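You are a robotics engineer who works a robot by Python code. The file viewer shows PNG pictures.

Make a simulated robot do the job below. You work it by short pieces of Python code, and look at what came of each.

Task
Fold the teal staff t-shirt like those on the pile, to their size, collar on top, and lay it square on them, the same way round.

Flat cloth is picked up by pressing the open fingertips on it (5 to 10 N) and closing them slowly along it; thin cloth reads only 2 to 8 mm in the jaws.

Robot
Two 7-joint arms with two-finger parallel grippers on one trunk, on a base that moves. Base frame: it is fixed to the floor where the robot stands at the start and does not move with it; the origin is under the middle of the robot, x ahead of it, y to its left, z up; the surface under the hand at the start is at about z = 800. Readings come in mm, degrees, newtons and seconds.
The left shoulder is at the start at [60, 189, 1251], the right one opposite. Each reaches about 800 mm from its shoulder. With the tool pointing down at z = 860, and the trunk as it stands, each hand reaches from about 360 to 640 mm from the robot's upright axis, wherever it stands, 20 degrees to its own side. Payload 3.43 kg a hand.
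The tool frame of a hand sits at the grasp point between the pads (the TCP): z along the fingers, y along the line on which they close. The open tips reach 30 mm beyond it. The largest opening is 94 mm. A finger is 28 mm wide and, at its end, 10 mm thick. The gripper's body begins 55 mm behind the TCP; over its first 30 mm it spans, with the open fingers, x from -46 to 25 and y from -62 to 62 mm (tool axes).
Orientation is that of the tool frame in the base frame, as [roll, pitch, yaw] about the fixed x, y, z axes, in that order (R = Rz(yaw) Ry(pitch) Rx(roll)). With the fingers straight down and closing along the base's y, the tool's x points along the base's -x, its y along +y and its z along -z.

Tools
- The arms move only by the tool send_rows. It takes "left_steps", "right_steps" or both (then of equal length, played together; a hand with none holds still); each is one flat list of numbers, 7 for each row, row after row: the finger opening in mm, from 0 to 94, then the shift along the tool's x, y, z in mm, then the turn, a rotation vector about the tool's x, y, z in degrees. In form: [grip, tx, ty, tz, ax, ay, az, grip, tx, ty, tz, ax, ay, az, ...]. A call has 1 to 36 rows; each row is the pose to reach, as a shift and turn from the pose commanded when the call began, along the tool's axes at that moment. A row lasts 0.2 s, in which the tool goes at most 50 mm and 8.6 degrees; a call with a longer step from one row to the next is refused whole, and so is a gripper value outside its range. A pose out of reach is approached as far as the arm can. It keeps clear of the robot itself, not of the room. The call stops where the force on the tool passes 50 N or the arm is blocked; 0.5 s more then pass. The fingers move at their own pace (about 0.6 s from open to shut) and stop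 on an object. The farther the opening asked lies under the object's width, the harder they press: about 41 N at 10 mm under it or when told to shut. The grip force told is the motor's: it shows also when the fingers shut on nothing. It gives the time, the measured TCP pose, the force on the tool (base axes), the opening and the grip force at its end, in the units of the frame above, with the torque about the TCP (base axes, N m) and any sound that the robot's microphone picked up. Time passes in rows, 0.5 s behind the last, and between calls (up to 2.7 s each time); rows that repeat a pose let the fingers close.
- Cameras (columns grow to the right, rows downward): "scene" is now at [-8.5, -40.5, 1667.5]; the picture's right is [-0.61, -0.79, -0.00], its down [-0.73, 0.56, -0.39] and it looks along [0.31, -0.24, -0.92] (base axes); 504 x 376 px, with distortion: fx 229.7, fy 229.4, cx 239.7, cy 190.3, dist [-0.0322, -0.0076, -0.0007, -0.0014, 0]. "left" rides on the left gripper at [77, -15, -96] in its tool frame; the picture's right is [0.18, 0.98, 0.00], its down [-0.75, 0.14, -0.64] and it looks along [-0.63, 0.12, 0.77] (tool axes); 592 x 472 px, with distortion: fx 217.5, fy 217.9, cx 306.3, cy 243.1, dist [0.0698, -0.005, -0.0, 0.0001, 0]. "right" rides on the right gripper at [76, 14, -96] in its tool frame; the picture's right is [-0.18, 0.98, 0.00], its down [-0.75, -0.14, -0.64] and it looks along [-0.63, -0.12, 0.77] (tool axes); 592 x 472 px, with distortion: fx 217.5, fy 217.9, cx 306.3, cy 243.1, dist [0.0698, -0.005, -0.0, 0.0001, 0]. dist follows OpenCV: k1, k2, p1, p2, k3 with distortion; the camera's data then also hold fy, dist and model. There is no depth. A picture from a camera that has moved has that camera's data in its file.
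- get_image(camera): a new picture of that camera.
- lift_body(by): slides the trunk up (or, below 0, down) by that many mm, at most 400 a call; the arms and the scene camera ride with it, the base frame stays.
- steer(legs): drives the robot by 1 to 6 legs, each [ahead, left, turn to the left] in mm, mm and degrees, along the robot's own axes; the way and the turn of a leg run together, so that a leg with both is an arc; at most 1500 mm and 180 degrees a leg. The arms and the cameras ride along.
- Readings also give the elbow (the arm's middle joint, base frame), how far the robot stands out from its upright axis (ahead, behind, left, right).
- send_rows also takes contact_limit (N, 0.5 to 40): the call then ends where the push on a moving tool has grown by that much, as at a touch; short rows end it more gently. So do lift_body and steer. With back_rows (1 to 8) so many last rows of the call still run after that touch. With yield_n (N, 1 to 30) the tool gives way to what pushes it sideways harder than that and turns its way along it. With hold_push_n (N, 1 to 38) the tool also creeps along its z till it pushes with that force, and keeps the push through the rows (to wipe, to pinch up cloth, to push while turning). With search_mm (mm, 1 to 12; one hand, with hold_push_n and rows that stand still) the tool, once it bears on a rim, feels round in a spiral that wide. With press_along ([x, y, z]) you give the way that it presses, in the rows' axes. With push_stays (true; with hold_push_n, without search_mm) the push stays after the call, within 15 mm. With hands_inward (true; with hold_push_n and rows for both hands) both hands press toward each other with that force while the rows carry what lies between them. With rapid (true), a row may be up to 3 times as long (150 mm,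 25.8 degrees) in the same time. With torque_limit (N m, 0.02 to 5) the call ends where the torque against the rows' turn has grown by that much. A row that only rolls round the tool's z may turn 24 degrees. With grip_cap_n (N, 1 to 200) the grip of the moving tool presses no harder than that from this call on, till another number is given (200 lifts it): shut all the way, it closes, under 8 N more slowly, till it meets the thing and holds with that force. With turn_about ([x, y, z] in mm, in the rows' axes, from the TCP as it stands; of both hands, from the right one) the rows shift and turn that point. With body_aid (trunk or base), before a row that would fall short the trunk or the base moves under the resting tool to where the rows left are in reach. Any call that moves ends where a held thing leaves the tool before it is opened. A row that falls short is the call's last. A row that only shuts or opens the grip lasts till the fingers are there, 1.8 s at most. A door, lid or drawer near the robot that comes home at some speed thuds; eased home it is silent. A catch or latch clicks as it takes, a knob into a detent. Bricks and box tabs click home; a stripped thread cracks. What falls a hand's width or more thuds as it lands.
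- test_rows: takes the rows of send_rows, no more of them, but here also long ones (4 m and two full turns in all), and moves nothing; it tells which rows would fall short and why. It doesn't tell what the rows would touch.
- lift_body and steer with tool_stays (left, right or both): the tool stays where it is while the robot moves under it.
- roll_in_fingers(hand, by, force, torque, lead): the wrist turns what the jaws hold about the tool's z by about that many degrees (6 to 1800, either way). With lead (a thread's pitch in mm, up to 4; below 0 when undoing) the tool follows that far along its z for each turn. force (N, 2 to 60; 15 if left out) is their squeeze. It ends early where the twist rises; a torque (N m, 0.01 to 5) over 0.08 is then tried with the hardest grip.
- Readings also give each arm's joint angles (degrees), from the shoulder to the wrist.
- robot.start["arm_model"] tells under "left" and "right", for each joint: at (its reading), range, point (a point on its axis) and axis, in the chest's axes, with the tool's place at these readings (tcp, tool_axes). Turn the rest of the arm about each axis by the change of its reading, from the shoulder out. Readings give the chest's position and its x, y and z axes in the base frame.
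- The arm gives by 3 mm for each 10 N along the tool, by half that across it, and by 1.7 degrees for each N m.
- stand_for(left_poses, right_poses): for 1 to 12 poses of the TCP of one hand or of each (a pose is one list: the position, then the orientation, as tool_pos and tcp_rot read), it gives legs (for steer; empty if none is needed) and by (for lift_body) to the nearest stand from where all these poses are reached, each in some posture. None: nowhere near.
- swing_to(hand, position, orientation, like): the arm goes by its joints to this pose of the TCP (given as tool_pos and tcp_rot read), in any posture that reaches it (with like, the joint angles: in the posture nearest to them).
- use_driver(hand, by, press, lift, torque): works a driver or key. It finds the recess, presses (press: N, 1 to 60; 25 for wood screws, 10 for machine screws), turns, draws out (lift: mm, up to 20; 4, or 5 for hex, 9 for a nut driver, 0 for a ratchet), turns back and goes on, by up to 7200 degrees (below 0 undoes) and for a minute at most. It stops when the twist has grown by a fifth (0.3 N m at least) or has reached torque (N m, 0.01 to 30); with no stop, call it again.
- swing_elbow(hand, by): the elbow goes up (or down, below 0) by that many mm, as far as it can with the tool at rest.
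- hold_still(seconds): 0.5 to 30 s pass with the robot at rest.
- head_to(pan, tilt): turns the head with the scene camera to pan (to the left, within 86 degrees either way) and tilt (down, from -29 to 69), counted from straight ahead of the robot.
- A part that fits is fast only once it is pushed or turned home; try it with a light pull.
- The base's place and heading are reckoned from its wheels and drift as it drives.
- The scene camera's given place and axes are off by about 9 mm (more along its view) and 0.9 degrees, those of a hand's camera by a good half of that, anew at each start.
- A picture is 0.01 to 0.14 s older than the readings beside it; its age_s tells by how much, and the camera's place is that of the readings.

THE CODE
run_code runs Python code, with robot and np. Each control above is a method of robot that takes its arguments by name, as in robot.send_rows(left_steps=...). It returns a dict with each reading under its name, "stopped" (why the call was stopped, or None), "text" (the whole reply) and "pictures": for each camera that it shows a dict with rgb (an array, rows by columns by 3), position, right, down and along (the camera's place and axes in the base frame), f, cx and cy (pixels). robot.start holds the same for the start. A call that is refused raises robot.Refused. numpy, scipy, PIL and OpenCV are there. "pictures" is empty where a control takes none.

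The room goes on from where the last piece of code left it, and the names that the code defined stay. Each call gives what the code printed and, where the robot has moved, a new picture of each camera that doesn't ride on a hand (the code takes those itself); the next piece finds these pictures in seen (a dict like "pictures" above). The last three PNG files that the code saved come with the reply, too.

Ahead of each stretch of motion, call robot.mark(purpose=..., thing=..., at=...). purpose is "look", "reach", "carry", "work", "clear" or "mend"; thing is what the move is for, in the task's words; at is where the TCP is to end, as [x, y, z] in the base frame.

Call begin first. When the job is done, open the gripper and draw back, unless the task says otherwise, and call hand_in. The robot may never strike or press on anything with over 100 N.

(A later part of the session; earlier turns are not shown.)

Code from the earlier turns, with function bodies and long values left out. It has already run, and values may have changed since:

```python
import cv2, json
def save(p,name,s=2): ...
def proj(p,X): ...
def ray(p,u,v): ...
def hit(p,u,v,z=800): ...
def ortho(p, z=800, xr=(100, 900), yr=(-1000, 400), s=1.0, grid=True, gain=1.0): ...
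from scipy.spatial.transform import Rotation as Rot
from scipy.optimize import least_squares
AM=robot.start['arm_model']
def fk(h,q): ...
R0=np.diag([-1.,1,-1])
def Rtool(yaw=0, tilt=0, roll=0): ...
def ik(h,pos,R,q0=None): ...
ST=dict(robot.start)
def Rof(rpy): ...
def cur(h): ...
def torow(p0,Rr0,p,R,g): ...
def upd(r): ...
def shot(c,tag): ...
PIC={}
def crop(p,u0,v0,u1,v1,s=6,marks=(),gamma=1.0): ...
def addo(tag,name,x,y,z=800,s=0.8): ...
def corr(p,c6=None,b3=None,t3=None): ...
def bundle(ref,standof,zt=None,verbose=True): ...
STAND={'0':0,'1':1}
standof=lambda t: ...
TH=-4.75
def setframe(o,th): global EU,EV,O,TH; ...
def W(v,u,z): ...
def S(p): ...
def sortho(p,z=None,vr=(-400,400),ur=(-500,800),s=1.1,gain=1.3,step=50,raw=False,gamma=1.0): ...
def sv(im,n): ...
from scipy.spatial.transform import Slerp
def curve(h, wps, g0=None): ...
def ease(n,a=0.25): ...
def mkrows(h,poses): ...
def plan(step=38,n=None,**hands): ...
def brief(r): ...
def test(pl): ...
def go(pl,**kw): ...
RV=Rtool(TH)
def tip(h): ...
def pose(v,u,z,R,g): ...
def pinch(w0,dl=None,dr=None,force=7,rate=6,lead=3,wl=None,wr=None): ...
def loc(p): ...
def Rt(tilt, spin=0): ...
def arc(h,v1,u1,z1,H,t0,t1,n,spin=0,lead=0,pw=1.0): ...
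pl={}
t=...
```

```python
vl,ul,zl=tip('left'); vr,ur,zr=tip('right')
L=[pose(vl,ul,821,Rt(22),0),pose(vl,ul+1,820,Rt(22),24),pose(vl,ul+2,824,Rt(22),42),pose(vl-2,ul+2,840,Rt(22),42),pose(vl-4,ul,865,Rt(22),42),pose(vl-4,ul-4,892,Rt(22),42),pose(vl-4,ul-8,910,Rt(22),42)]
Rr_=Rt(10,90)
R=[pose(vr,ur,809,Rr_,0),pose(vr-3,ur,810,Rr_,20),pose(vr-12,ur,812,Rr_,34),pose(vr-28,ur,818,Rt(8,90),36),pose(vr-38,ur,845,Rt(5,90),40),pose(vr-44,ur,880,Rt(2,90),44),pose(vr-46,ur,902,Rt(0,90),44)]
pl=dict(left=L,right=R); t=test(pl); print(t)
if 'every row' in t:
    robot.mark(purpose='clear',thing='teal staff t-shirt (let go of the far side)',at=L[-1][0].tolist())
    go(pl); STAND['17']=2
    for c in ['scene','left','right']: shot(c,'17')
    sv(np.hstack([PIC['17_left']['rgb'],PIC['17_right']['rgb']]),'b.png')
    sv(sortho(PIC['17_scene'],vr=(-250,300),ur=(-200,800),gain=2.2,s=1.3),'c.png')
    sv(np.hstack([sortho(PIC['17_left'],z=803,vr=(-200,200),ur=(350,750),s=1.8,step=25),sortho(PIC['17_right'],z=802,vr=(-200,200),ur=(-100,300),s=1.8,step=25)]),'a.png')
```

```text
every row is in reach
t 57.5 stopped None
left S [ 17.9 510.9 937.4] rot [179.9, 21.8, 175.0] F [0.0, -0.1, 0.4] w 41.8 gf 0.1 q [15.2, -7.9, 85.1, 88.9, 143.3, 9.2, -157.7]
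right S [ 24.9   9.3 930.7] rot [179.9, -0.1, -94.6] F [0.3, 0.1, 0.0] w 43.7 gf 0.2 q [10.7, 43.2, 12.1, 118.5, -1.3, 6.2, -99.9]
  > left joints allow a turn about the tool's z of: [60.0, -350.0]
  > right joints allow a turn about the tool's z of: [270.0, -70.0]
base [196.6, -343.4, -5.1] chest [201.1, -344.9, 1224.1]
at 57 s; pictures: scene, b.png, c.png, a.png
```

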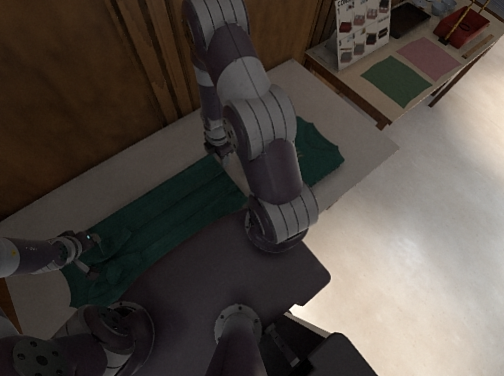

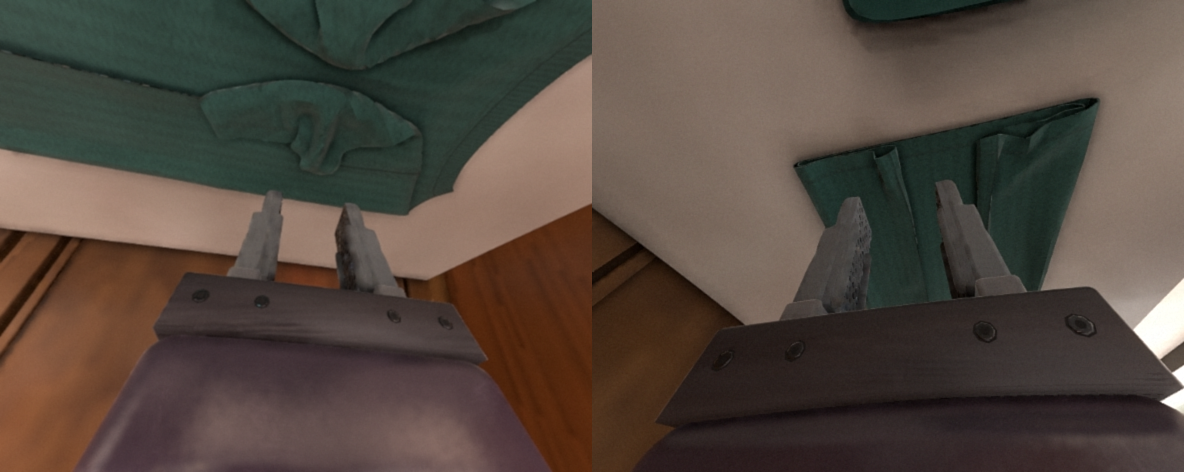

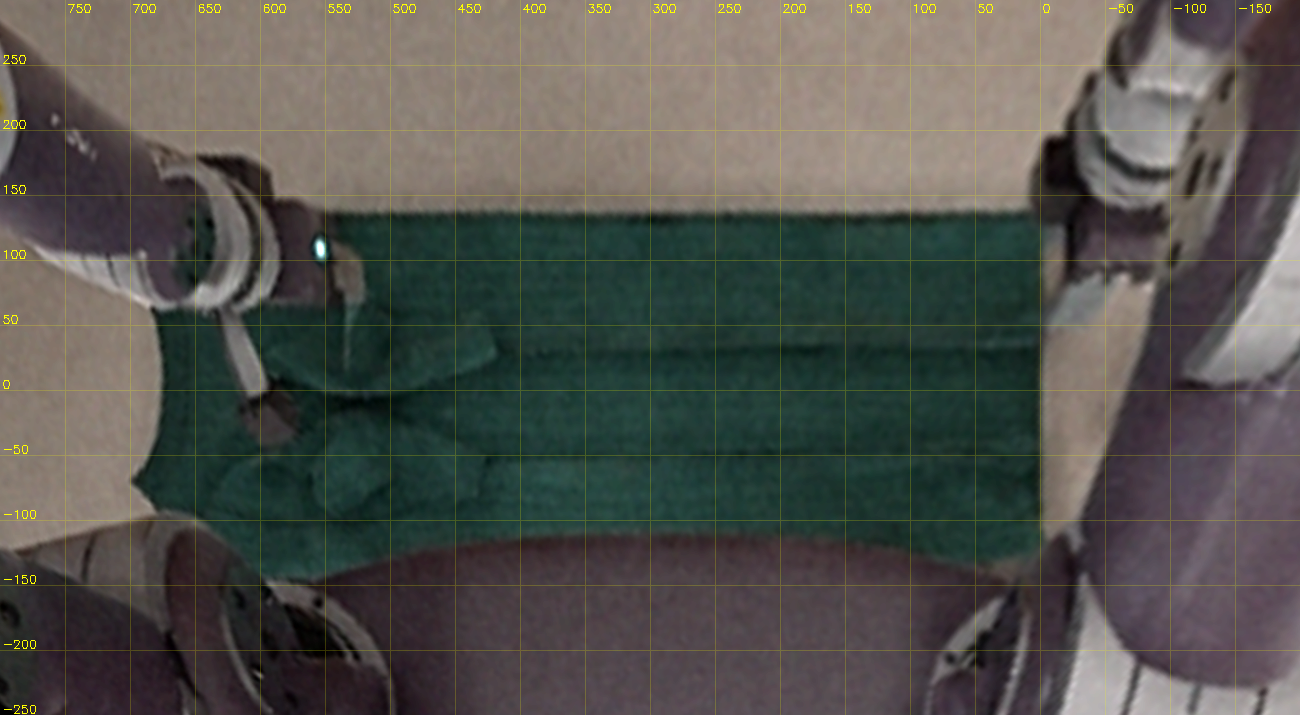

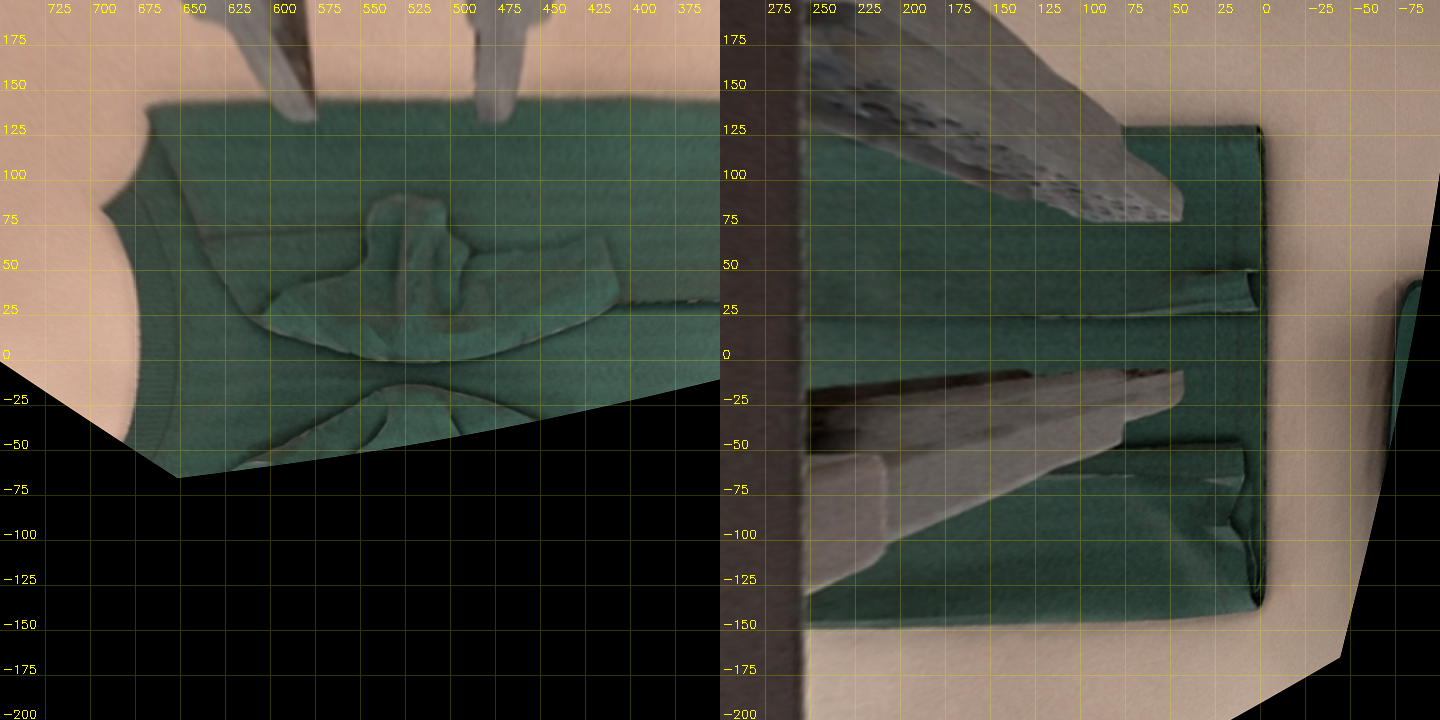

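```python
def lab(im,t): cv2.putText(im,t,(60,40),0,0.7,(255,255,255),2); return im
ims=[lab(sortho(PIC[t],z=840,vr=(-280,90),ur=(-460,-20),s=1.15,gain=g,step=50),t) for t,g in [('10_scene',2.2),('11_scene',2.2),('1_scene',2.2),('1_right',1.4),('0_right',1.4),('1_left',1.4)]]
sv(np.vstack([np.hstack(ims[:3]),np.hstack(ims[3:])]),'a.png')
sv(np.hstack([crop(PIC['2_right'],0,170,260,400,3,gamma=.6),crop(PIC['6_right'],0,170,260,400,3,gamma=.6)]),'b.png')
sv(crop(PIC['1_right'],120,120,370,300,5,gamma=.6),'c.png')
print(S(hit(corr(PIC['2_left']),379,105,0)))
```

```text
[-307.9991277   811.35766806    0.        ]
at 57 s; pictures: a.png, b.png, c.png
```

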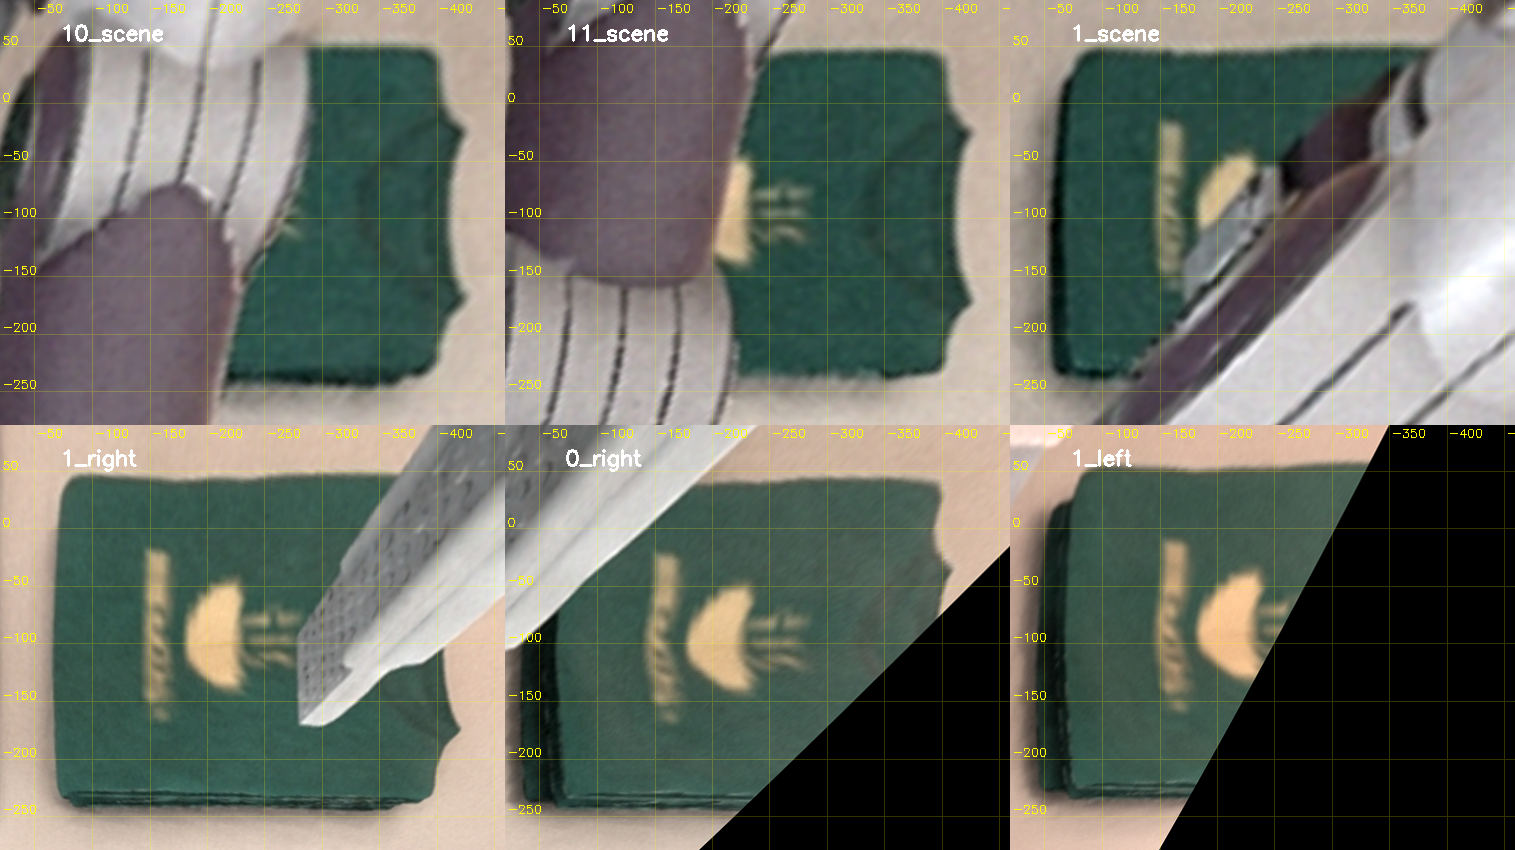

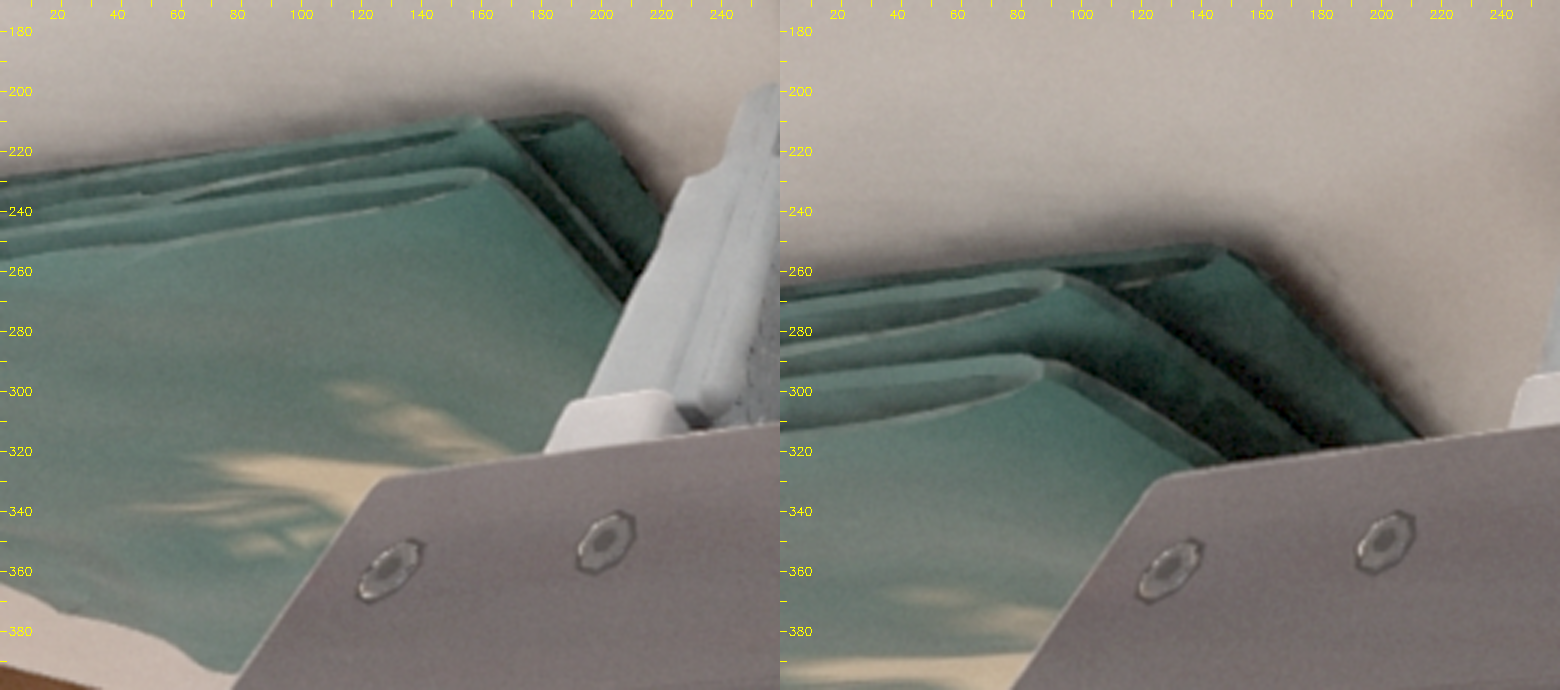

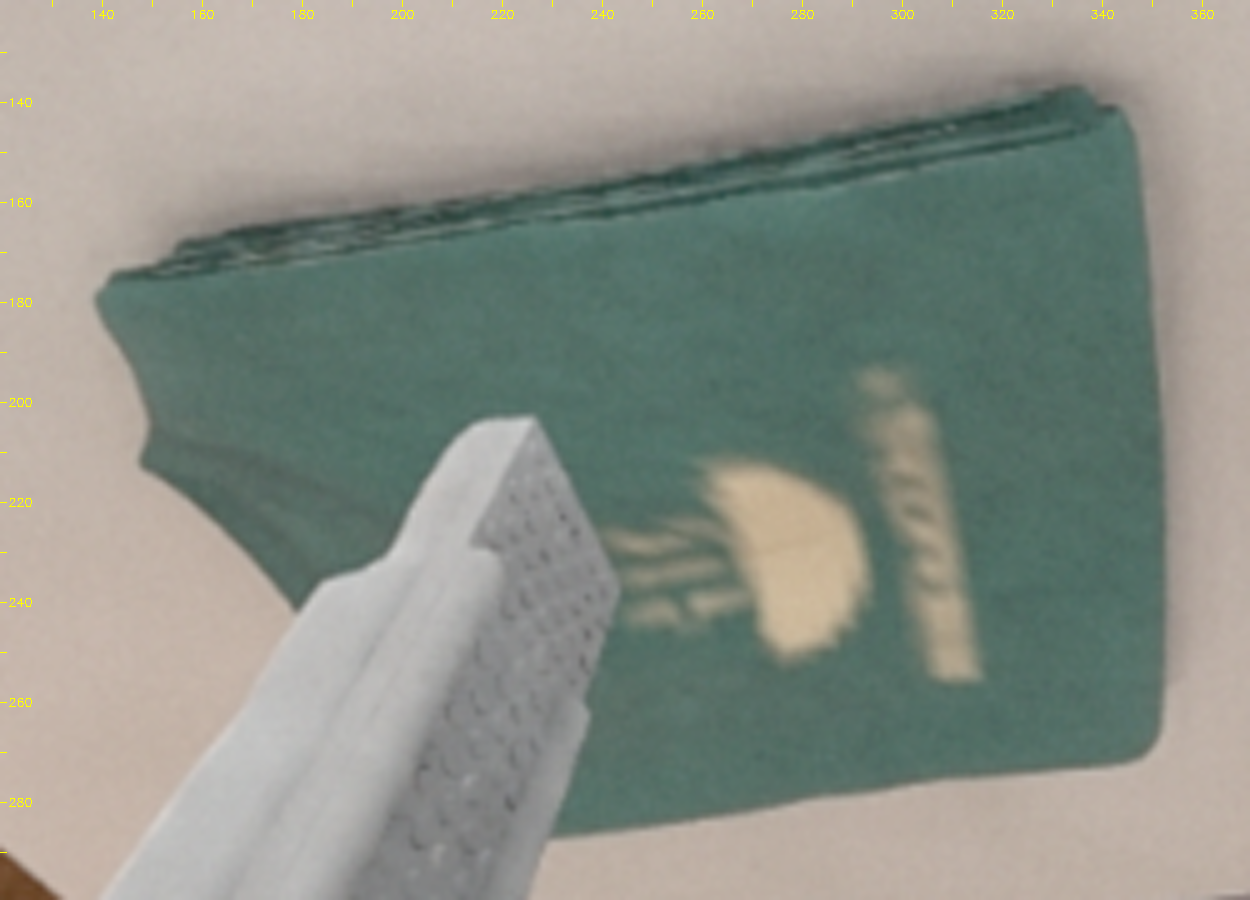

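```python
def rob(): return S(ST['robot x, y, heading'][:2]+[0])
def rel(x,y,z,R=None,g=42): # tip pose given from the robot's axis
    b=rob(); return pose(b[0]+x,b[1]+y,z,RV if R is None else R,g)
def line(a,b,n): 
    sl=Slerp([0,1],Rot.from_matrix([a[1],b[1]]))
    return [(a[0]+(b[0]-a[0])*s,sl(s).as_matrix(),b[2]) for s in np.linspace(0,1,n+1)[1:]]
def chain(h,wps,ns):
    p,R=cur(h); a=(p,R,0); out=[]
    for w,n in zip(wps,ns): out+=line(a,w,n); a=w
    return out
for xn in (270,250):
    xf=xn+235
    wl=[rel(xf,-105,860),rel(xf,-105,805),rel(xf,-30,920),rel(xf,150,920),rel(xf,290,830)]
    wr=[rel(xn,-105,860),rel(xn,-105,805),rel(xn,-30,920),rel(xn,150,920),rel(xn,290,830)]
    ns=[12,2,4,5,5]
    print(xn,test(dict(left=chain('left',wl,ns),right=chain('right',wr,ns))))
```

```text
270 left hand would fall short: row 9, 10, 11, 12, 13, 14, 15, 16, 17, 18, 19, 20, 21, 22, 23, 24, 25, 26, 27, 28 (row 9: joint 5 at its end (1 is at the shoulder); short by 27.0 mm and 2.0 degrees; another posture of the arm reaches the last pose; with body_aid the robot looks for a place from which the rows are in reach)
right hand would fall short: row 21, 22, 23, 24, 25, 26 (row 21: the arm would meet the other arm; short by 30.0 mm and 0.0 degrees; no clear posture reaches the last pose from here; it does with the base 0.0 mm ahead and 100.0 to the left and the trunk moved by 150.0; with body_aid the robot looks for a place from which the rows are in reach)
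250 left hand would fall short: row 9, 10, 11, 12, 13, 14, 15, 16, 17, 18, 19, 20, 21, 22, 23, 24, 25, 26, 27, 28 (row 9: joint 5 at its end (1 is at the shoulder); short by 17.0 mm and 1.0 degrees; another posture of the arm reaches the last pose; with body_aid the robot looks for a place from which the rows are in reach)
right hand would fall short: row 17, 18, 19, 20, 21, 22, 23, 24, 25, 26, 27, 28 (row 17: the arm would meet the robot's body; short by 17.0 mm and 0.0 degrees; no clear posture reaches the last pose from here; it does with the base 0.0 mm ahead and 200.0 to the left; with body_aid the robot looks for a place from which the rows are in reach)
at 57 s; pictures: scene
```

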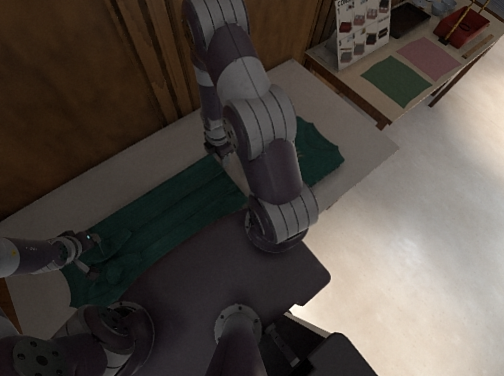

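```python
for xn,H in ((270,920),(270,880),(290,900)):
    xf=xn+235
    wl=[rel(450,240,915),rel(xf,-105,860),rel(xf,-105,805),rel(xf,-30,H),rel(xf,150,H),rel(xf,290,830)]
    wr=[rel(330,-220,900,Rtool(TH+45)),rel(xn,-105,860),rel(xn,-105,805),rel(xn,-30,H),rel(xn,150,H),rel(xn,290,830)]
    ns=[6,8,2,4,6,6]
    print(xn,H,test(dict(left=chain('left',wl,ns),right=chain('right',wr,ns))))
```

```text
270 920 left hand would fall short: row 4, 14, 23 (row 4: the arm can't take that pose from this posture; short by 3.0 mm and 1.0 degrees; another posture of the arm reaches the last pose; with body_aid the robot looks for a place from which the rows are in reach)
270 880 left hand would fall short: row 4, 14 (row 4: the arm can't take that pose from this posture; short by 3.0 mm and 1.0 degrees; another posture of the arm reaches the last pose; with body_aid the robot looks for a place from which the rows are in reach)
290 900 left hand would fall short: row 4, 17 (row 4: the arm can't take that pose from this posture; short by 3.0 mm and 1.0 degrees; another posture of the arm reaches the last pose; with body_aid the robot looks for a place from which the rows are in reach)
at 57 s; pictures: scene
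```

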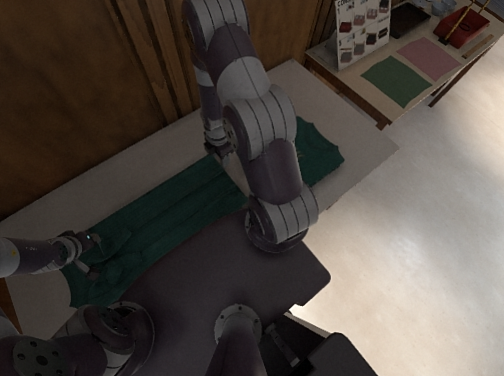

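```python
robot.mark(purpose='reach',thing='teal staff t-shirt (hem corners)',at=W(118,34,870).tolist())
r=upd(robot.steer(legs=[[-32,-137,0.3]])); print(rob(),r['robot x, y, heading'],r['stopped']); print(tip('left'),tip('right'))
b=rob()
wl=[pose(b[0]+450,b[1]+225,912,RV,42),pose(110,160,890,RV,42),pose(118,36,845,RV,42)]
wr=[pose(-60,-70,898,Rtool(TH+55),42),pose(-105,10,878,Rtool(TH+15),42),pose(-117,32,845,RV,42)]
pl=plan(step=32,left=wl,right=wr); t=test(pl); print(len(pl['left']),t)
```

```text
[-384.31320069  124.3026298     0.        ] [155.9, -477.9, -4.6] None
[ -4.89021331 375.99338969 909.96508196] [  -5.63781202 -124.79161887  900.90004569]
19 every row is in reach
at 59 s; pictures: scene
```

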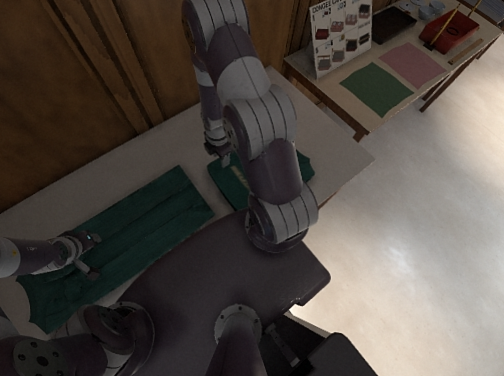

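```python
STAND['18']=3; STAND['19']=3
for c in ['scene','right']: shot(c,'18')
go(pl)
for c in ['scene','left','right']: shot(c,'19')
print(tip('left'),tip('right'))
sv(np.hstack([PIC['19_left']['rgb'],PIC['19_right']['rgb']]),'b.png')
sv(np.vstack([sortho(PIC[t],z=802,vr=(-200,200),ur=(-150,800),gain=2.2,s=1.3) for t in('18_scene','19_scene')]),'c.png')
sv(np.hstack([sortho(PIC['19_left'],z=803,vr=(0,200),ur=(-75,150),s=3,step=25),sortho(PIC['19_right'],z=802,vr=(-200,0),ur=(-75,150),s=3,step=25)]),'a.png')
```

```text
t 65.6 stopped stopped in row 19 (left hand): the arm was blocked; the commanded pose is now the measured one
left S [ 87.9 274.5 934.8] rot [176.1, 2.5, 175.0] F [0.0, 0.2, -0.3] w 41.8 gf 0.1 q [-7.8, 64.0, -12.6, 110.7, 164.9, -16.4, -158.1]
right S [-116.6   33.4  875.3] rot [-179.7, 0.1, 175.5] F [-0.2, -0.1, 0.0] w 43.7 gf 0.1 q [-25.4, 38.3, 45.9, 110.2, 1.5, -14.4, 23.9]
  > left joints allow a turn about the tool's z of: [10.0, -330.0]
  > right joints allow a turn about the tool's z of: [310.0, -190.0]
  > stops so far: 1
  > stopped in row 19 (left hand): the arm was blocked; the commanded pose is now the measured one
base [156.0, -477.7, -4.6] chest [158.9, -477.0, 1245.2]
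[ 89.1837913  276.55388138 904.89795887] [-116.50995607   33.20536036  845.30045692]
at 66 s; pictures: scene, b.png, c.png, a.png
```

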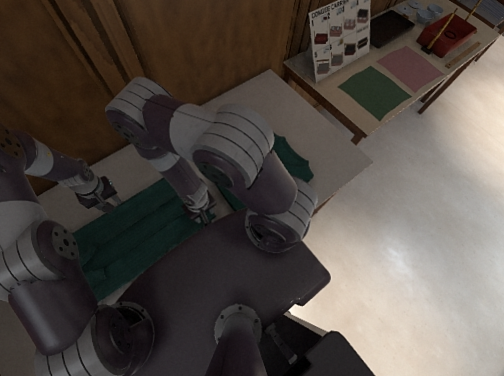

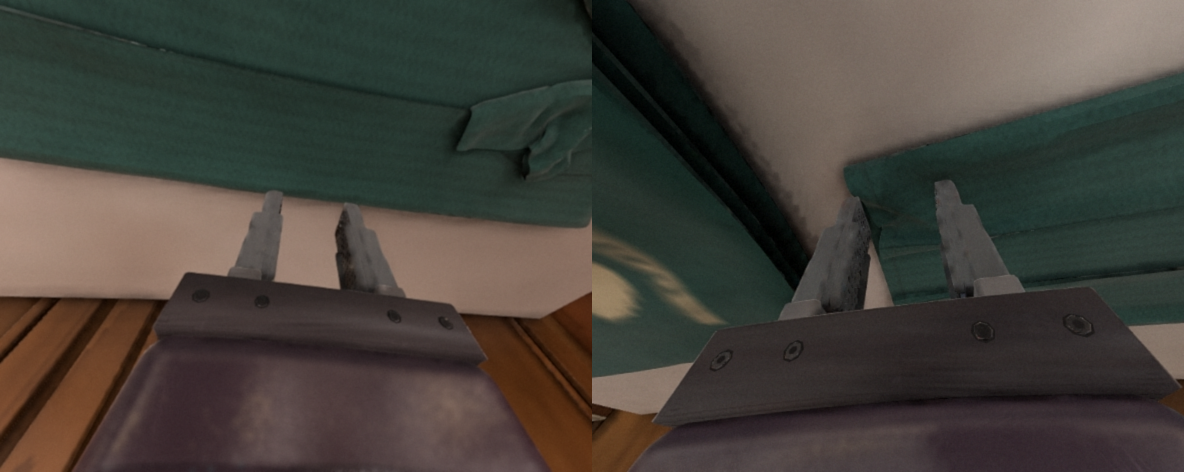

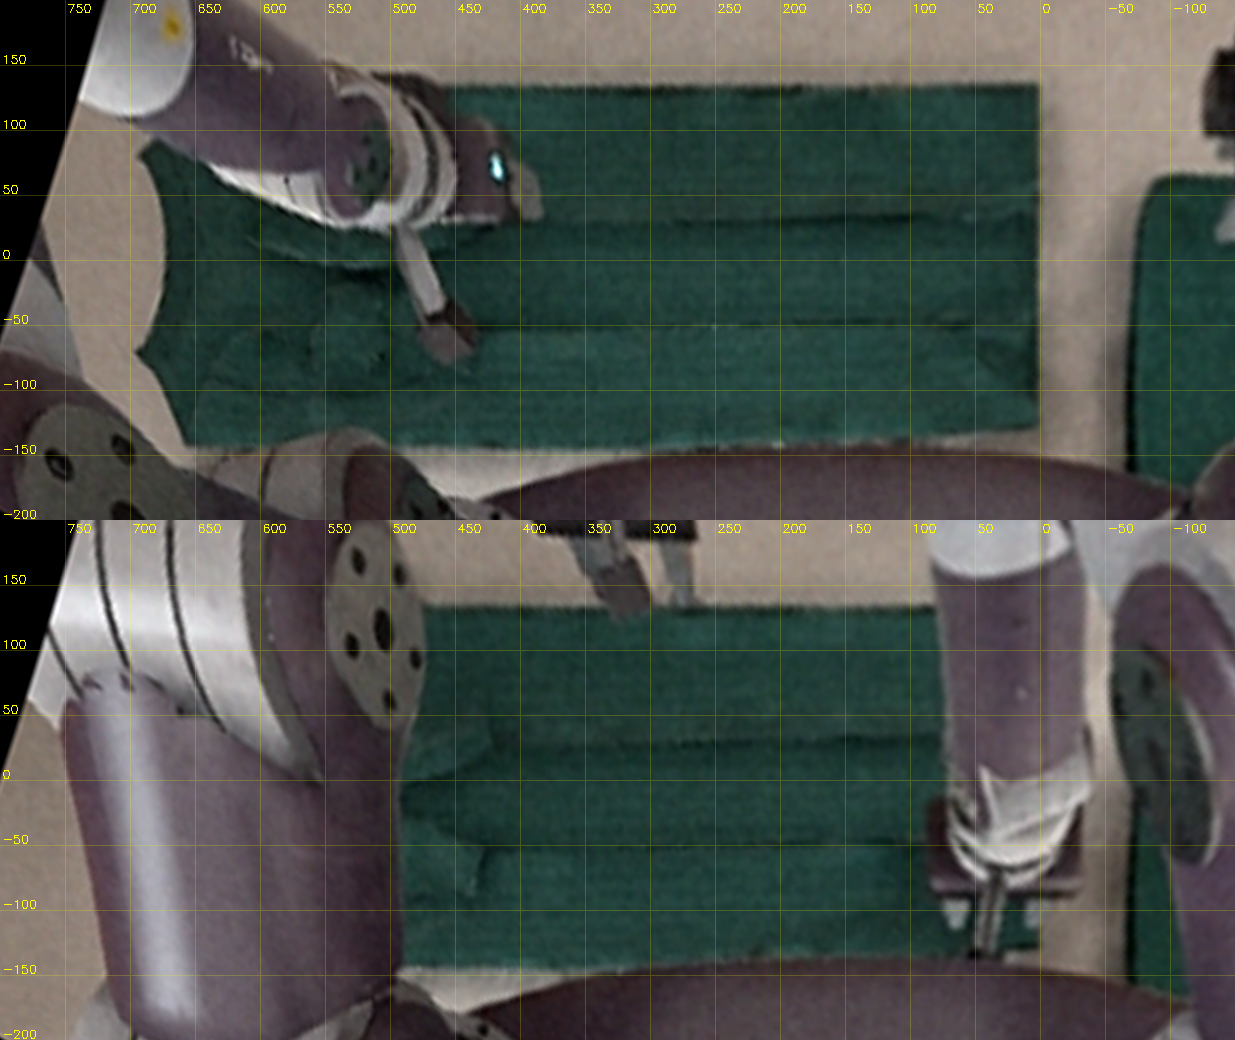

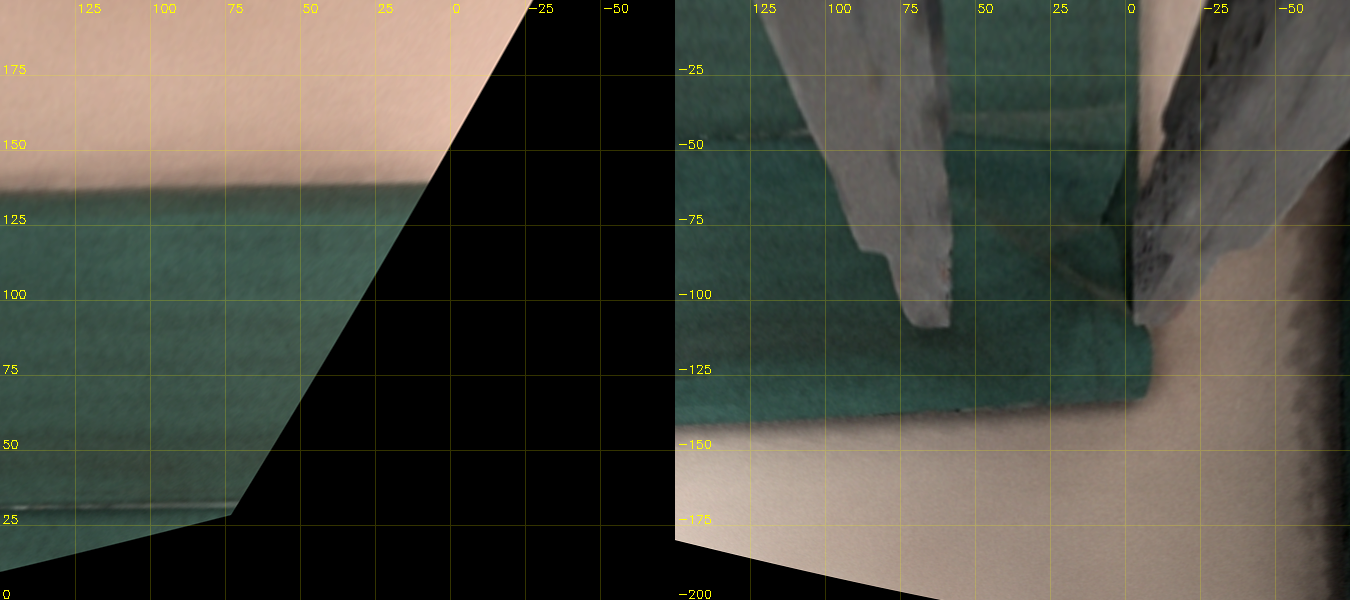

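```python
def chestT():
    return np.array(ST['chest position']),np.array(ST['chest axes']).T
def ikw(h,p,R,q0):
    c,Rc=chestT(); return ik(h,Rc.T@(p-c),Rc.T@R,q0)
def fkw(h,q):
    c,Rc=chestT(); p,R,pts=fk(h,q); return c+Rc@p,Rc@R,[c+Rc@x for x in pts]
q0=np.array(ST['left_joint angles']); print(S(fkw('left',q0)[0]),S(cur('left')[0]))
goal=pose(117,38,865,RV,42)
q1,e=ikw('left',goal[0],goal[1],[-30,75,10,60,0,35,30]); print(q1.round(1),e)
for s in np.linspace(0,1,9):
    p,R,_=fkw('left',q0+(q1-q0)*s); print(S(p+30*R[:,2]).round(0),S(p+R@[77,-15,-96]).round(0))
```

```text
[ 86.89747523 275.58967174 935.45301252] [ 87.86934927 274.5191386  934.8       ]
[-32.4  74.1   6.9  57.4  -0.2  41.6  32.4] 1.803013387812007e-05
[ 88. 278. 906.] [   6.  255. 1027.]
[150. 248. 906.] [  44.  227. 1008.]
[194. 195. 911.] [ 75. 188. 998.]
[213. 131. 915.] [ 89. 143. 996.]
[204.  70. 914.] [ 86. 101. 998.]
[177.  27. 905.] [  72.   69. 1002.]
[144.   8. 890.] [  56.   47. 1003.]
[121.  14. 874.] [  44.   33. 1000.]
[117.  38. 865.] [ 40.  23. 991.]
at 66 s; pictures: none, as the robot has not moved
```

```python
robot.mark(purpose='reach',thing='teal staff t-shirt (far hem corner)',at=goal[0].tolist())
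rpy=Rot.from_matrix(RV).as_euler('xyz',degrees=True)
r=upd(robot.swing_to(hand='left',position=goal[0].tolist(),orientation=rpy.tolist(),like=q1.tolist())); brief(r)
STAND['20']=3
for c in ['left','right']: shot(c,'20')
print(tip('left'),tip('right'))
sv(np.hstack([PIC['20_left']['rgb'],PIC['20_right']['rgb']]),'b.png')
sv(np.hstack([sortho(PIC['20_left'],z=804,vr=(0,200),ur=(-75,150),s=3,step=25),sortho(PIC['20_right'],z=802,vr=(-200,0),ur=(-75,150),s=3,step=25)]),'a.png')
```

```text
Traceback (most recent call last):
  File "code35", line 4, in <module>
    r=upd(robot.swing_to(hand='left',position=goal[0].tolist(),orientation=rpy.tolist(),like=q1.tolist())); brief(r)
          ~~~~~~~~~~~~~~^^^^^^^^^^^^^^^^^^^^^^^^^^^^^^^^^^^^^^^^^^^^^^^^^^^^^^^^^^^^^^^^^^^^^^^^^^^^^^^^^
Refused: it found no way there; nothing moved
at 66 s; pictures: scene
```

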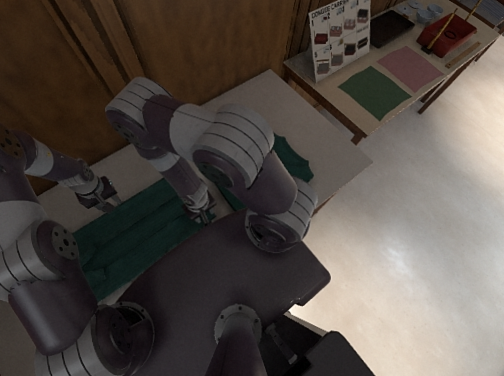

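```python
done=False
for g in [(115,90,885),(110,160,900),(100,230,905)]:
    goal=pose(*g,RV,42)
    q1,e=ikw('left',goal[0],goal[1],[-20,65,10,70,0,35,20])
    path=np.array([S(fkw('left',q0+(q1-q0)*s)[0]+30*fkw('left',q0+(q1-q0)*s)[1][:,2]) for s in np.linspace(0,1,9)])
    print(g,q1.round(0),path.min(0).round(0),path.max(0).round(0))
    if path[:,2].min()<860 or path[:,0].max()>260: continue
    try:
        robot.mark(purpose='reach',thing='teal staff t-shirt (far hem corner)',at=goal[0].tolist())
        r=upd(robot.swing_to(hand='left',position=goal[0].tolist(),orientation=rpy.tolist(),like=q1.tolist())); brief(r); done=True; break
    except robot.Refused as ex: print(ex)
```

```text
(115, 90, 885) [-27.  65.  10.  69.  -0.  36.  27.] [ 88.  59. 885.] [198. 278. 919.]
t 68.8 stopped None
left S [115.4  89.4 915.6] rot [180.0, -0.2, 175.0] F [0.0, -0.1, -0.1] w 41.8 gf 0.1 q [-27.3, 76.2, -13.6, 83.1, 0.0, 34.3, 26.9]
right S [-116.6   32.9  875.3] rot [-179.7, 0.1, 175.5] F [-0.1, -0.1, -0.1] w 43.7 gf 0.1 q [-25.4, 38.3, 45.9, 110.2, 1.5, -14.4, 23.9]
  > stops so far: 1
base [156.0, -477.7, -4.6] chest [158.8, -477.7, 1245.2]
at 69 s; pictures: scene
```

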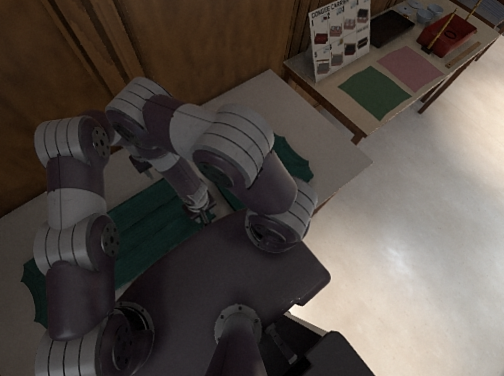

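```python
STAND['20']=3
for c in ['left','right']: shot(c,'20')
print(tip('left'),tip('right'))
sv(np.hstack([PIC['20_left']['rgb'],PIC['20_right']['rgb']]),'b.png')
sv(np.hstack([sortho(PIC['20_left'],z=805,vr=(0,200),ur=(-75,150),s=3,step=25),sortho(PIC['20_right'],z=802,vr=(-200,0),ur=(-75,150),s=3,step=25)]),'a.png')
```

```text
[115.29164646  89.36313897 885.60018277] [-116.56820851   32.69879679  845.30045692]
at 69 s; pictures: b.png, a.png
```

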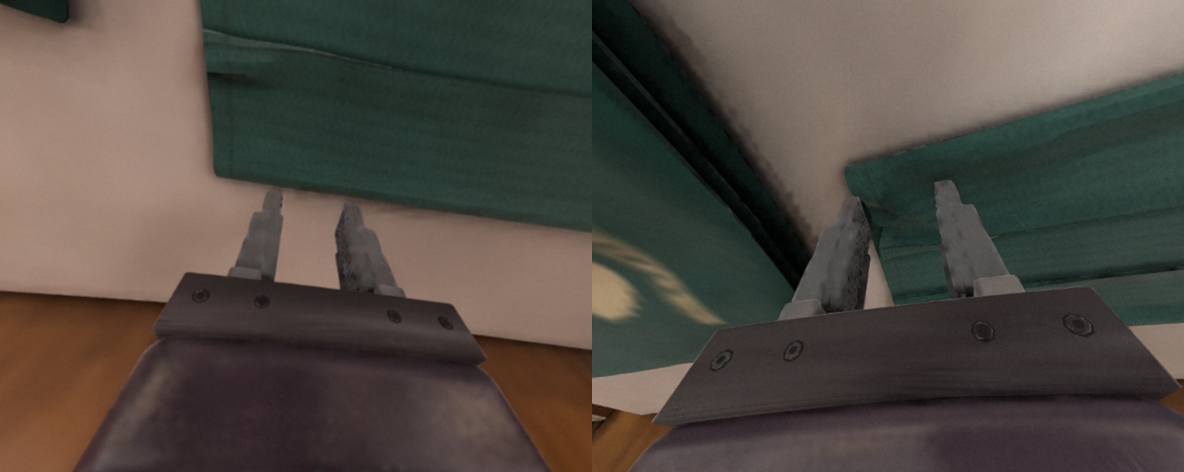

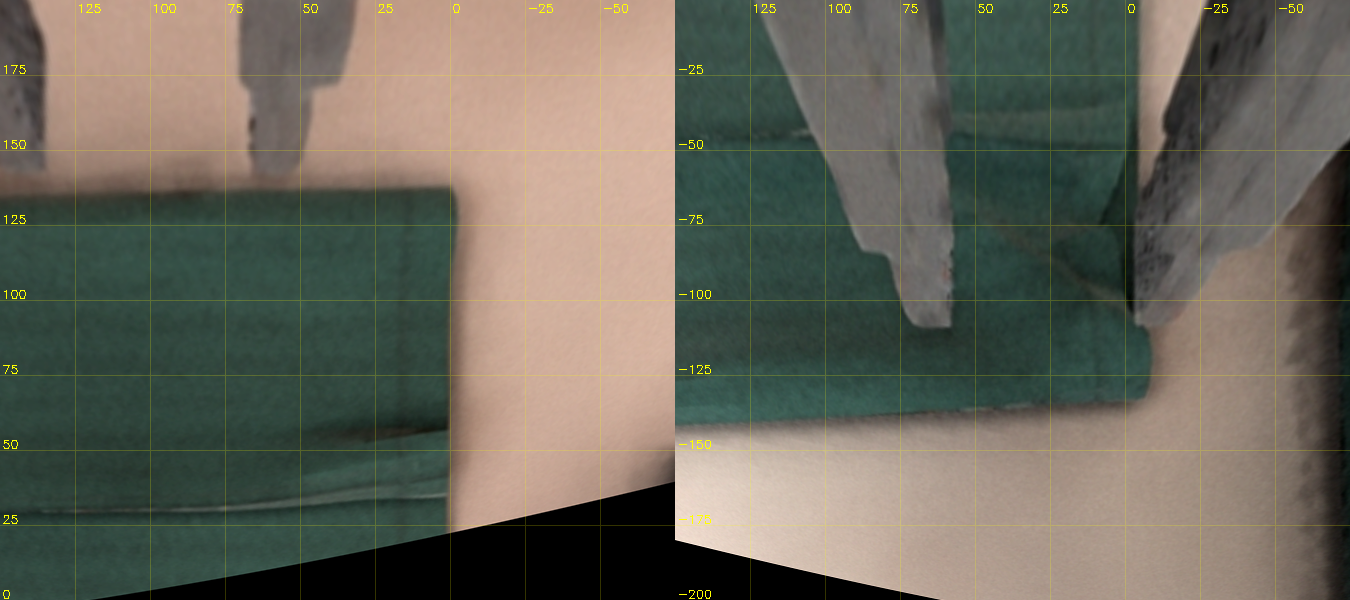

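```python
pl=plan(step=24,left=[pose(114,40,840,RV,42),pose(114,31,806,RV,42)],right=[pose(-113,29,825,RV,44),pose(-113,29,803,RV,44)])
t=test(pl); print(len(pl['left']),t)
if 'every row' in t:
    robot.mark(purpose='reach',thing='teal staff t-shirt (hem corners)',at=pl['left'][-1][0].tolist())
    go(pl)
    r=upd(robot.send_rows(left_steps=[42,0,0,0,0,0,0]*4,right_steps=[44,0,0,0,0,0,0]*4,hold_push_n=9)); brief(r)
    STAND['21']=3
    for c in ['left','right']: shot(c,'21')
    print(tip('left'),tip('right'))
    sv(np.hstack([crop(PIC['21_left'],150,60,460,330,2,gamma=.7),crop(PIC['21_right'],150,60,460,330,2,gamma=.7)]),'b.png')
```

```text
6 every row is in reach
t 71.1 stopped stopped in row 3 (left hand): the arm was blocked (arm near the other arm); the commanded pose is now the measured one
left S [115.1  61.4 897. ] rot [179.8, -0.4, 175.6] F [0.0, 0.1, -0.4] w 41.8 gf 0.0 q [-30.1, 86.7, -27.5, 82.8, 0.0, 38.2, 30.3]
right S [-113.6   29.7  862.3] rot [-179.7, 0.1, 175.5] F [0.1, 0.2, 0.1] w 43.7 gf 0.1 q [-24.4, 38.9, 45.9, 109.5, 1.5, -14.3, 22.9]
  > left joints allow a turn about the tool's z of: [200.0, -140.0]
  > right joints allow a turn about the tool's z of: [150.0, -90.0]
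  > stops so far: 2
  > stopped in row 3 (left hand): the arm was blocked (arm near the other arm); the commanded pose is now the measured one
base [156.0, -477.7, -4.6] chest [158.9, -477.8, 1235.0]
t 72.3 stopped None
left S [115.5  61.4 883. ] rot [179.8, -0.4, 175.6] F [-0.1, 0.0, -0.2] w 41.8 gf 0.0 q [-30.1, 88.7, -26.8, 80.8, 0.0, 37.6, 30.3]
right S [-113.5   30.2  852.7] rot [-179.7, 0.1, 175.5] F [-0.2, 0.0, -0.1] w 43.7 gf 0.0 q [-24.5, 40.8, 46.3, 107.7, 1.4, -14.9, 23.1]
  > left joints allow a turn about the tool's z of: [200.0, -140.0]
  > right joints allow a turn about the tool's z of: [150.0, -30.0]
  > stops so far: 2
base [156.0, -477.7, -4.6] chest [159.1, -477.9, 1235.0]
[115.30419758  61.47976469 853.00091384] [-113.43802475   30.04890064  822.70045692]
at 72 s; pictures: scene, b.png
```

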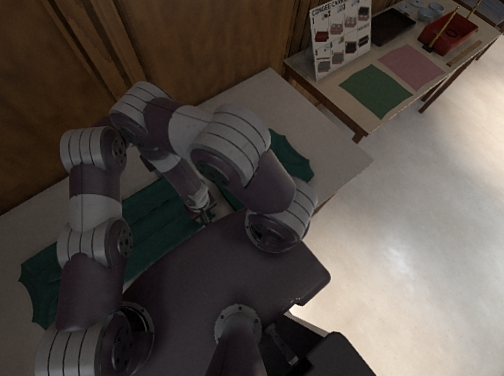

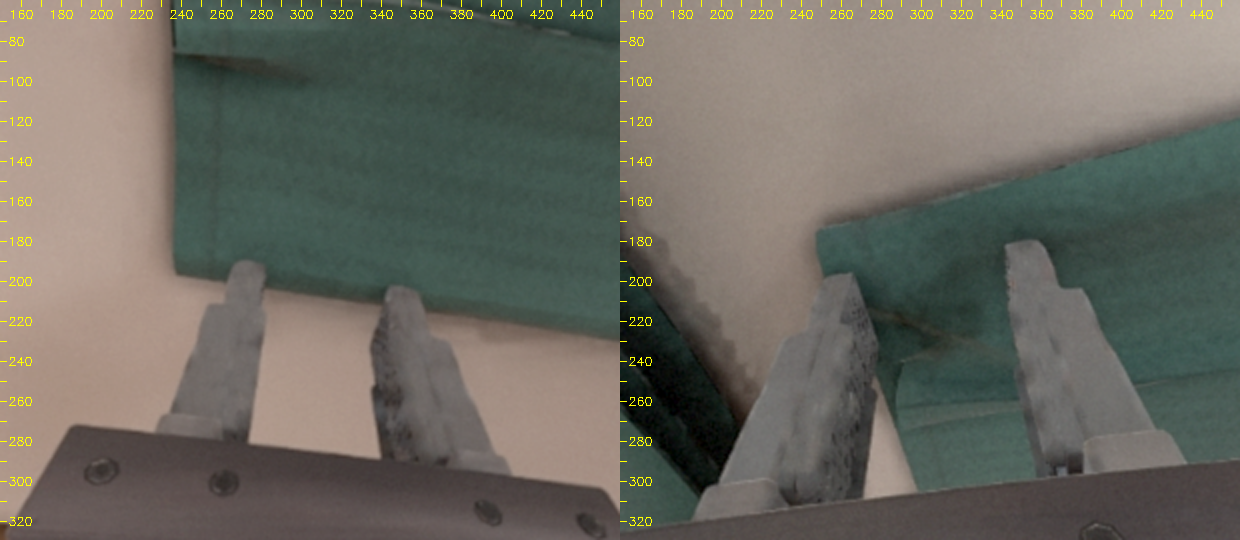

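```python
def segd(a,b,c,d):
    s=np.linspace(0,1,12)[:,None]; A=a+(b-a)*s; B=c+(d-c)*s
    return np.linalg.norm(A[:,None]-B[None],axis=2).min()
def links(h,q):
    p,R,pts=fk(h,q); return [(pts[1],pts[2]),(pts[2],pts[3]),(pts[3],pts[5]),(pts[5],p-60*R[:,2])]
def clear(ql,qr):
    return min(segd(*a,*b) for a in links('left',ql) for b in links('right',qr))
print('blocked at',clear([-30.1,86.7,-27.5,82.8,0,38.2,30.3],[-24.4,38.9,45.9,109.5,1.5,-14.3,22.9]))
def ikj3(h,pos,R,j3,q0):
    m=AM[h]; lo,hi=np.array(m['range']).T
    def f(x):
        q=np.insert(x,2,j3); p,Rr,_=fk(h,q)
        return np.r_[p-pos,300*Rot.from_matrix(Rr@R.T).as_rotvec(),0.002*x[3]]
    l=np.delete(lo,2)+1; u=np.delete(hi,2)-1
    s=least_squares(f,np.clip(np.delete(q0,2),l+.1,u-.1),bounds=(l,u),max_nfev=25)
    return np.insert(s.x,2,j3),np.linalg.norm(s.fun[:6])
def sols(h,x,y,ztip,cz,R=R0):
    out=[]; sg=1 if h=='left' else -1
    a=np.degrees(np.arctan2(y-sg*189,x-60))
    for j3 in(-20,15,50,90):
        q,e=ikj3(h,np.array([x,y,ztip-cz])-30*R[:,2],R,j3,np.array([sg*a,60-j3*.6,j3,80,0,20,-sg*a]))
        if e<2: out.append(q)
    return out
for y,z in[(-93,803),(-40,900),(30,915),(100,915),(190,915),(250,880),(290,825)]:
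    Ls=sols('left',498,y,z,1235); Rs=sols('right',271,y,z,1235)
    print(y,z,[(int(r[2]),int(r[5]),[int(clear(l,r)) for l in Ls]) for r in Rs],[int(l[2]) for l in Ls])
```

```text
blocked at 119.97602694058831
-93 803 [(-20, -24, [80, 83]), (15, -22, [84, 88]), (50, -14, [105, 107]), (90, 1, [145, 143])] [-20, 15]
-40 900 [(15, -7, [104, 104, 104]), (50, 1, [129, 129, 123]), (90, 18, [166, 168, 148])] [-20, 15, 50]
30 915 [(-20, 1, [102, 105, 101]), (15, 3, [107, 110, 107]), (50, 11, [127, 133, 128]), (90, 27, [156, 170, 154])] [-20, 15, 50]
100 915 [(-20, 11, [93, 102, 101]), (15, 13, [97, 107, 107]), (50, 21, [113, 128, 129]), (90, 36, [138, 163, 160])] [-20, 15, 50]
190 915 [(-20, 25, [76, 95, 101]), (15, 27, [79, 99, 106]), (50, 35, [93, 120, 129]), (90, 53, [123, 153, 164])] [-20, 15, 50]
250 880 [(-20, 33, [71, 95, 109]), (15, 35, [76, 100, 116]), (50, 44, [98, 123, 140])] [-20, 15, 50]
290 825 [(-20, 40, [89, 112, 125]), (15, 43, [97, 119, 133])] [-20, 15, 50]
at 72 s; pictures: none, as the robot has not moved
```

```python
robot.mark(purpose='mend',thing='right elbow (make room for the left arm)',at=cur('right')[0].tolist())
print(ST['right_elbow'])
r=upd(robot.swing_elbow(hand='right',by=20)); brief(r); print(ST['right_elbow'],clear(ST['left_joint angles'],ST['right_joint angles']))
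```

```text
[450.1, -580.0, 1328.9]
t 72.8 stopped None
left S [115.2  60.8 883.1] rot [179.8, -0.4, 175.6] F [0.1, -0.1, -0.1] w 41.8 gf 0.0 q [-30.2, 88.6, -26.8, 80.8, 0.0, 37.6, 30.4]
right S [-113.6   30.2  852.9] rot [-179.7, 0.1, 175.5] F [-0.2, -0.1, -0.1] w 43.7 gf 0.1 q [-24.5, 40.8, 46.3, 107.8, 1.4, -14.9, 23.1]
  > stops so far: 2
base [156.0, -477.7, -4.6] chest [158.9, -477.9, 1235.0]
[450.1, -580.0, 1328.9] 117.27439626753797
at 73 s; pictures: scene
```

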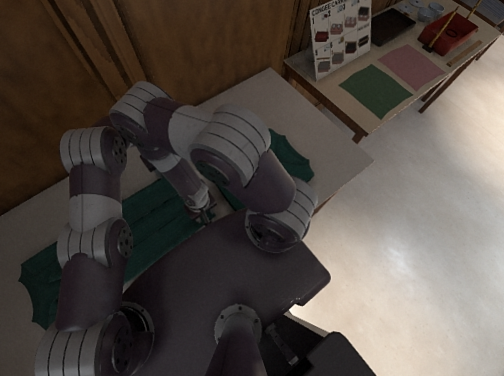

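```python
print(r['text'][-300:])
q0=np.array(ST['right_joint angles']); goal=pose(-113,29,820,RV,44)
c,Rc=chestT()
q1,e=ikj3('right',Rc.T@(goal[0]-c),Rc.T@RV,92,q0); print(q1.round(1),e,clear(ST['left_joint angles'],q1))
path=np.array([S(fkw('right',q0+(q1-q0)*s)[0]+30*fkw('right',q0+(q1-q0)*s)[1][:,2]) for s in np.linspace(0,1,9)]); print(path.round(0))
if path[:,2].min()>812 and e<2:
    robot.mark(purpose='mend',thing='right elbow (make room for the left arm)',at=goal[0].tolist())
    try:
        r=upd(robot.swing_to(hand='right',position=goal[0].tolist(),orientation=rpy.tolist(),like=q1.tolist())); brief(r)
        print(clear(ST['left_joint angles'],ST['right_joint angles']))
    except robot.Refused as ex: print(ex)
```

```text
unk travel left (down, up): [-807.0, 183.0]
robot x, y, heading: [156.0, -477.7, -4.6]
stands out: [550.0, 250.0, 280.0, 280.0]
chest position: [158.9, -477.9, 1235.0]
chest axes: [[0.9968, -0.08, -0.0019], [0.08, 0.9968, 0.0005], [0.0018, -0.0006, 1.0]]
head pan, tilt: [-37.5, 66.9]
stops so far: 2
[-23.6  10.6  92.   73.8   0.1   3.5  23.6] 1.549738010976354e-06 175.19481106429578
[[-114.   31.  823.]
 [-113.   31.  823.]
 [-111.   32.  823.]
 [-111.   32.  823.]
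 [-110.   32.  823.]
 [-110.   31.  822.]
 [-111.   31.  822.]
 [-112.   30.  821.]
 [-113.   29.  820.]]
t 74.1 stopped None
left S [115.5  60.8 883.5] rot [179.8, -0.3, 175.6] F [0.1, 0.0, -0.2] w 41.8 gf 0.2 q [-30.2, 82.0, -15.1, 76.2, 0.0, 37.1, 30.3]
right S [-114.1   28.6  849.9] rot [-179.8, 0.1, 175.5] F [0.2, 0.3, 0.1] w 43.7 gf 0.0 q [-24.0, 16.9, 81.6, 82.6, 10.8, -1.2, 13.2]
  > stops so far: 2
base [156.0, -477.7, -4.6] chest [158.7, -477.8, 1232.1]
161.69903380936975
at 74 s; pictures: scene
```

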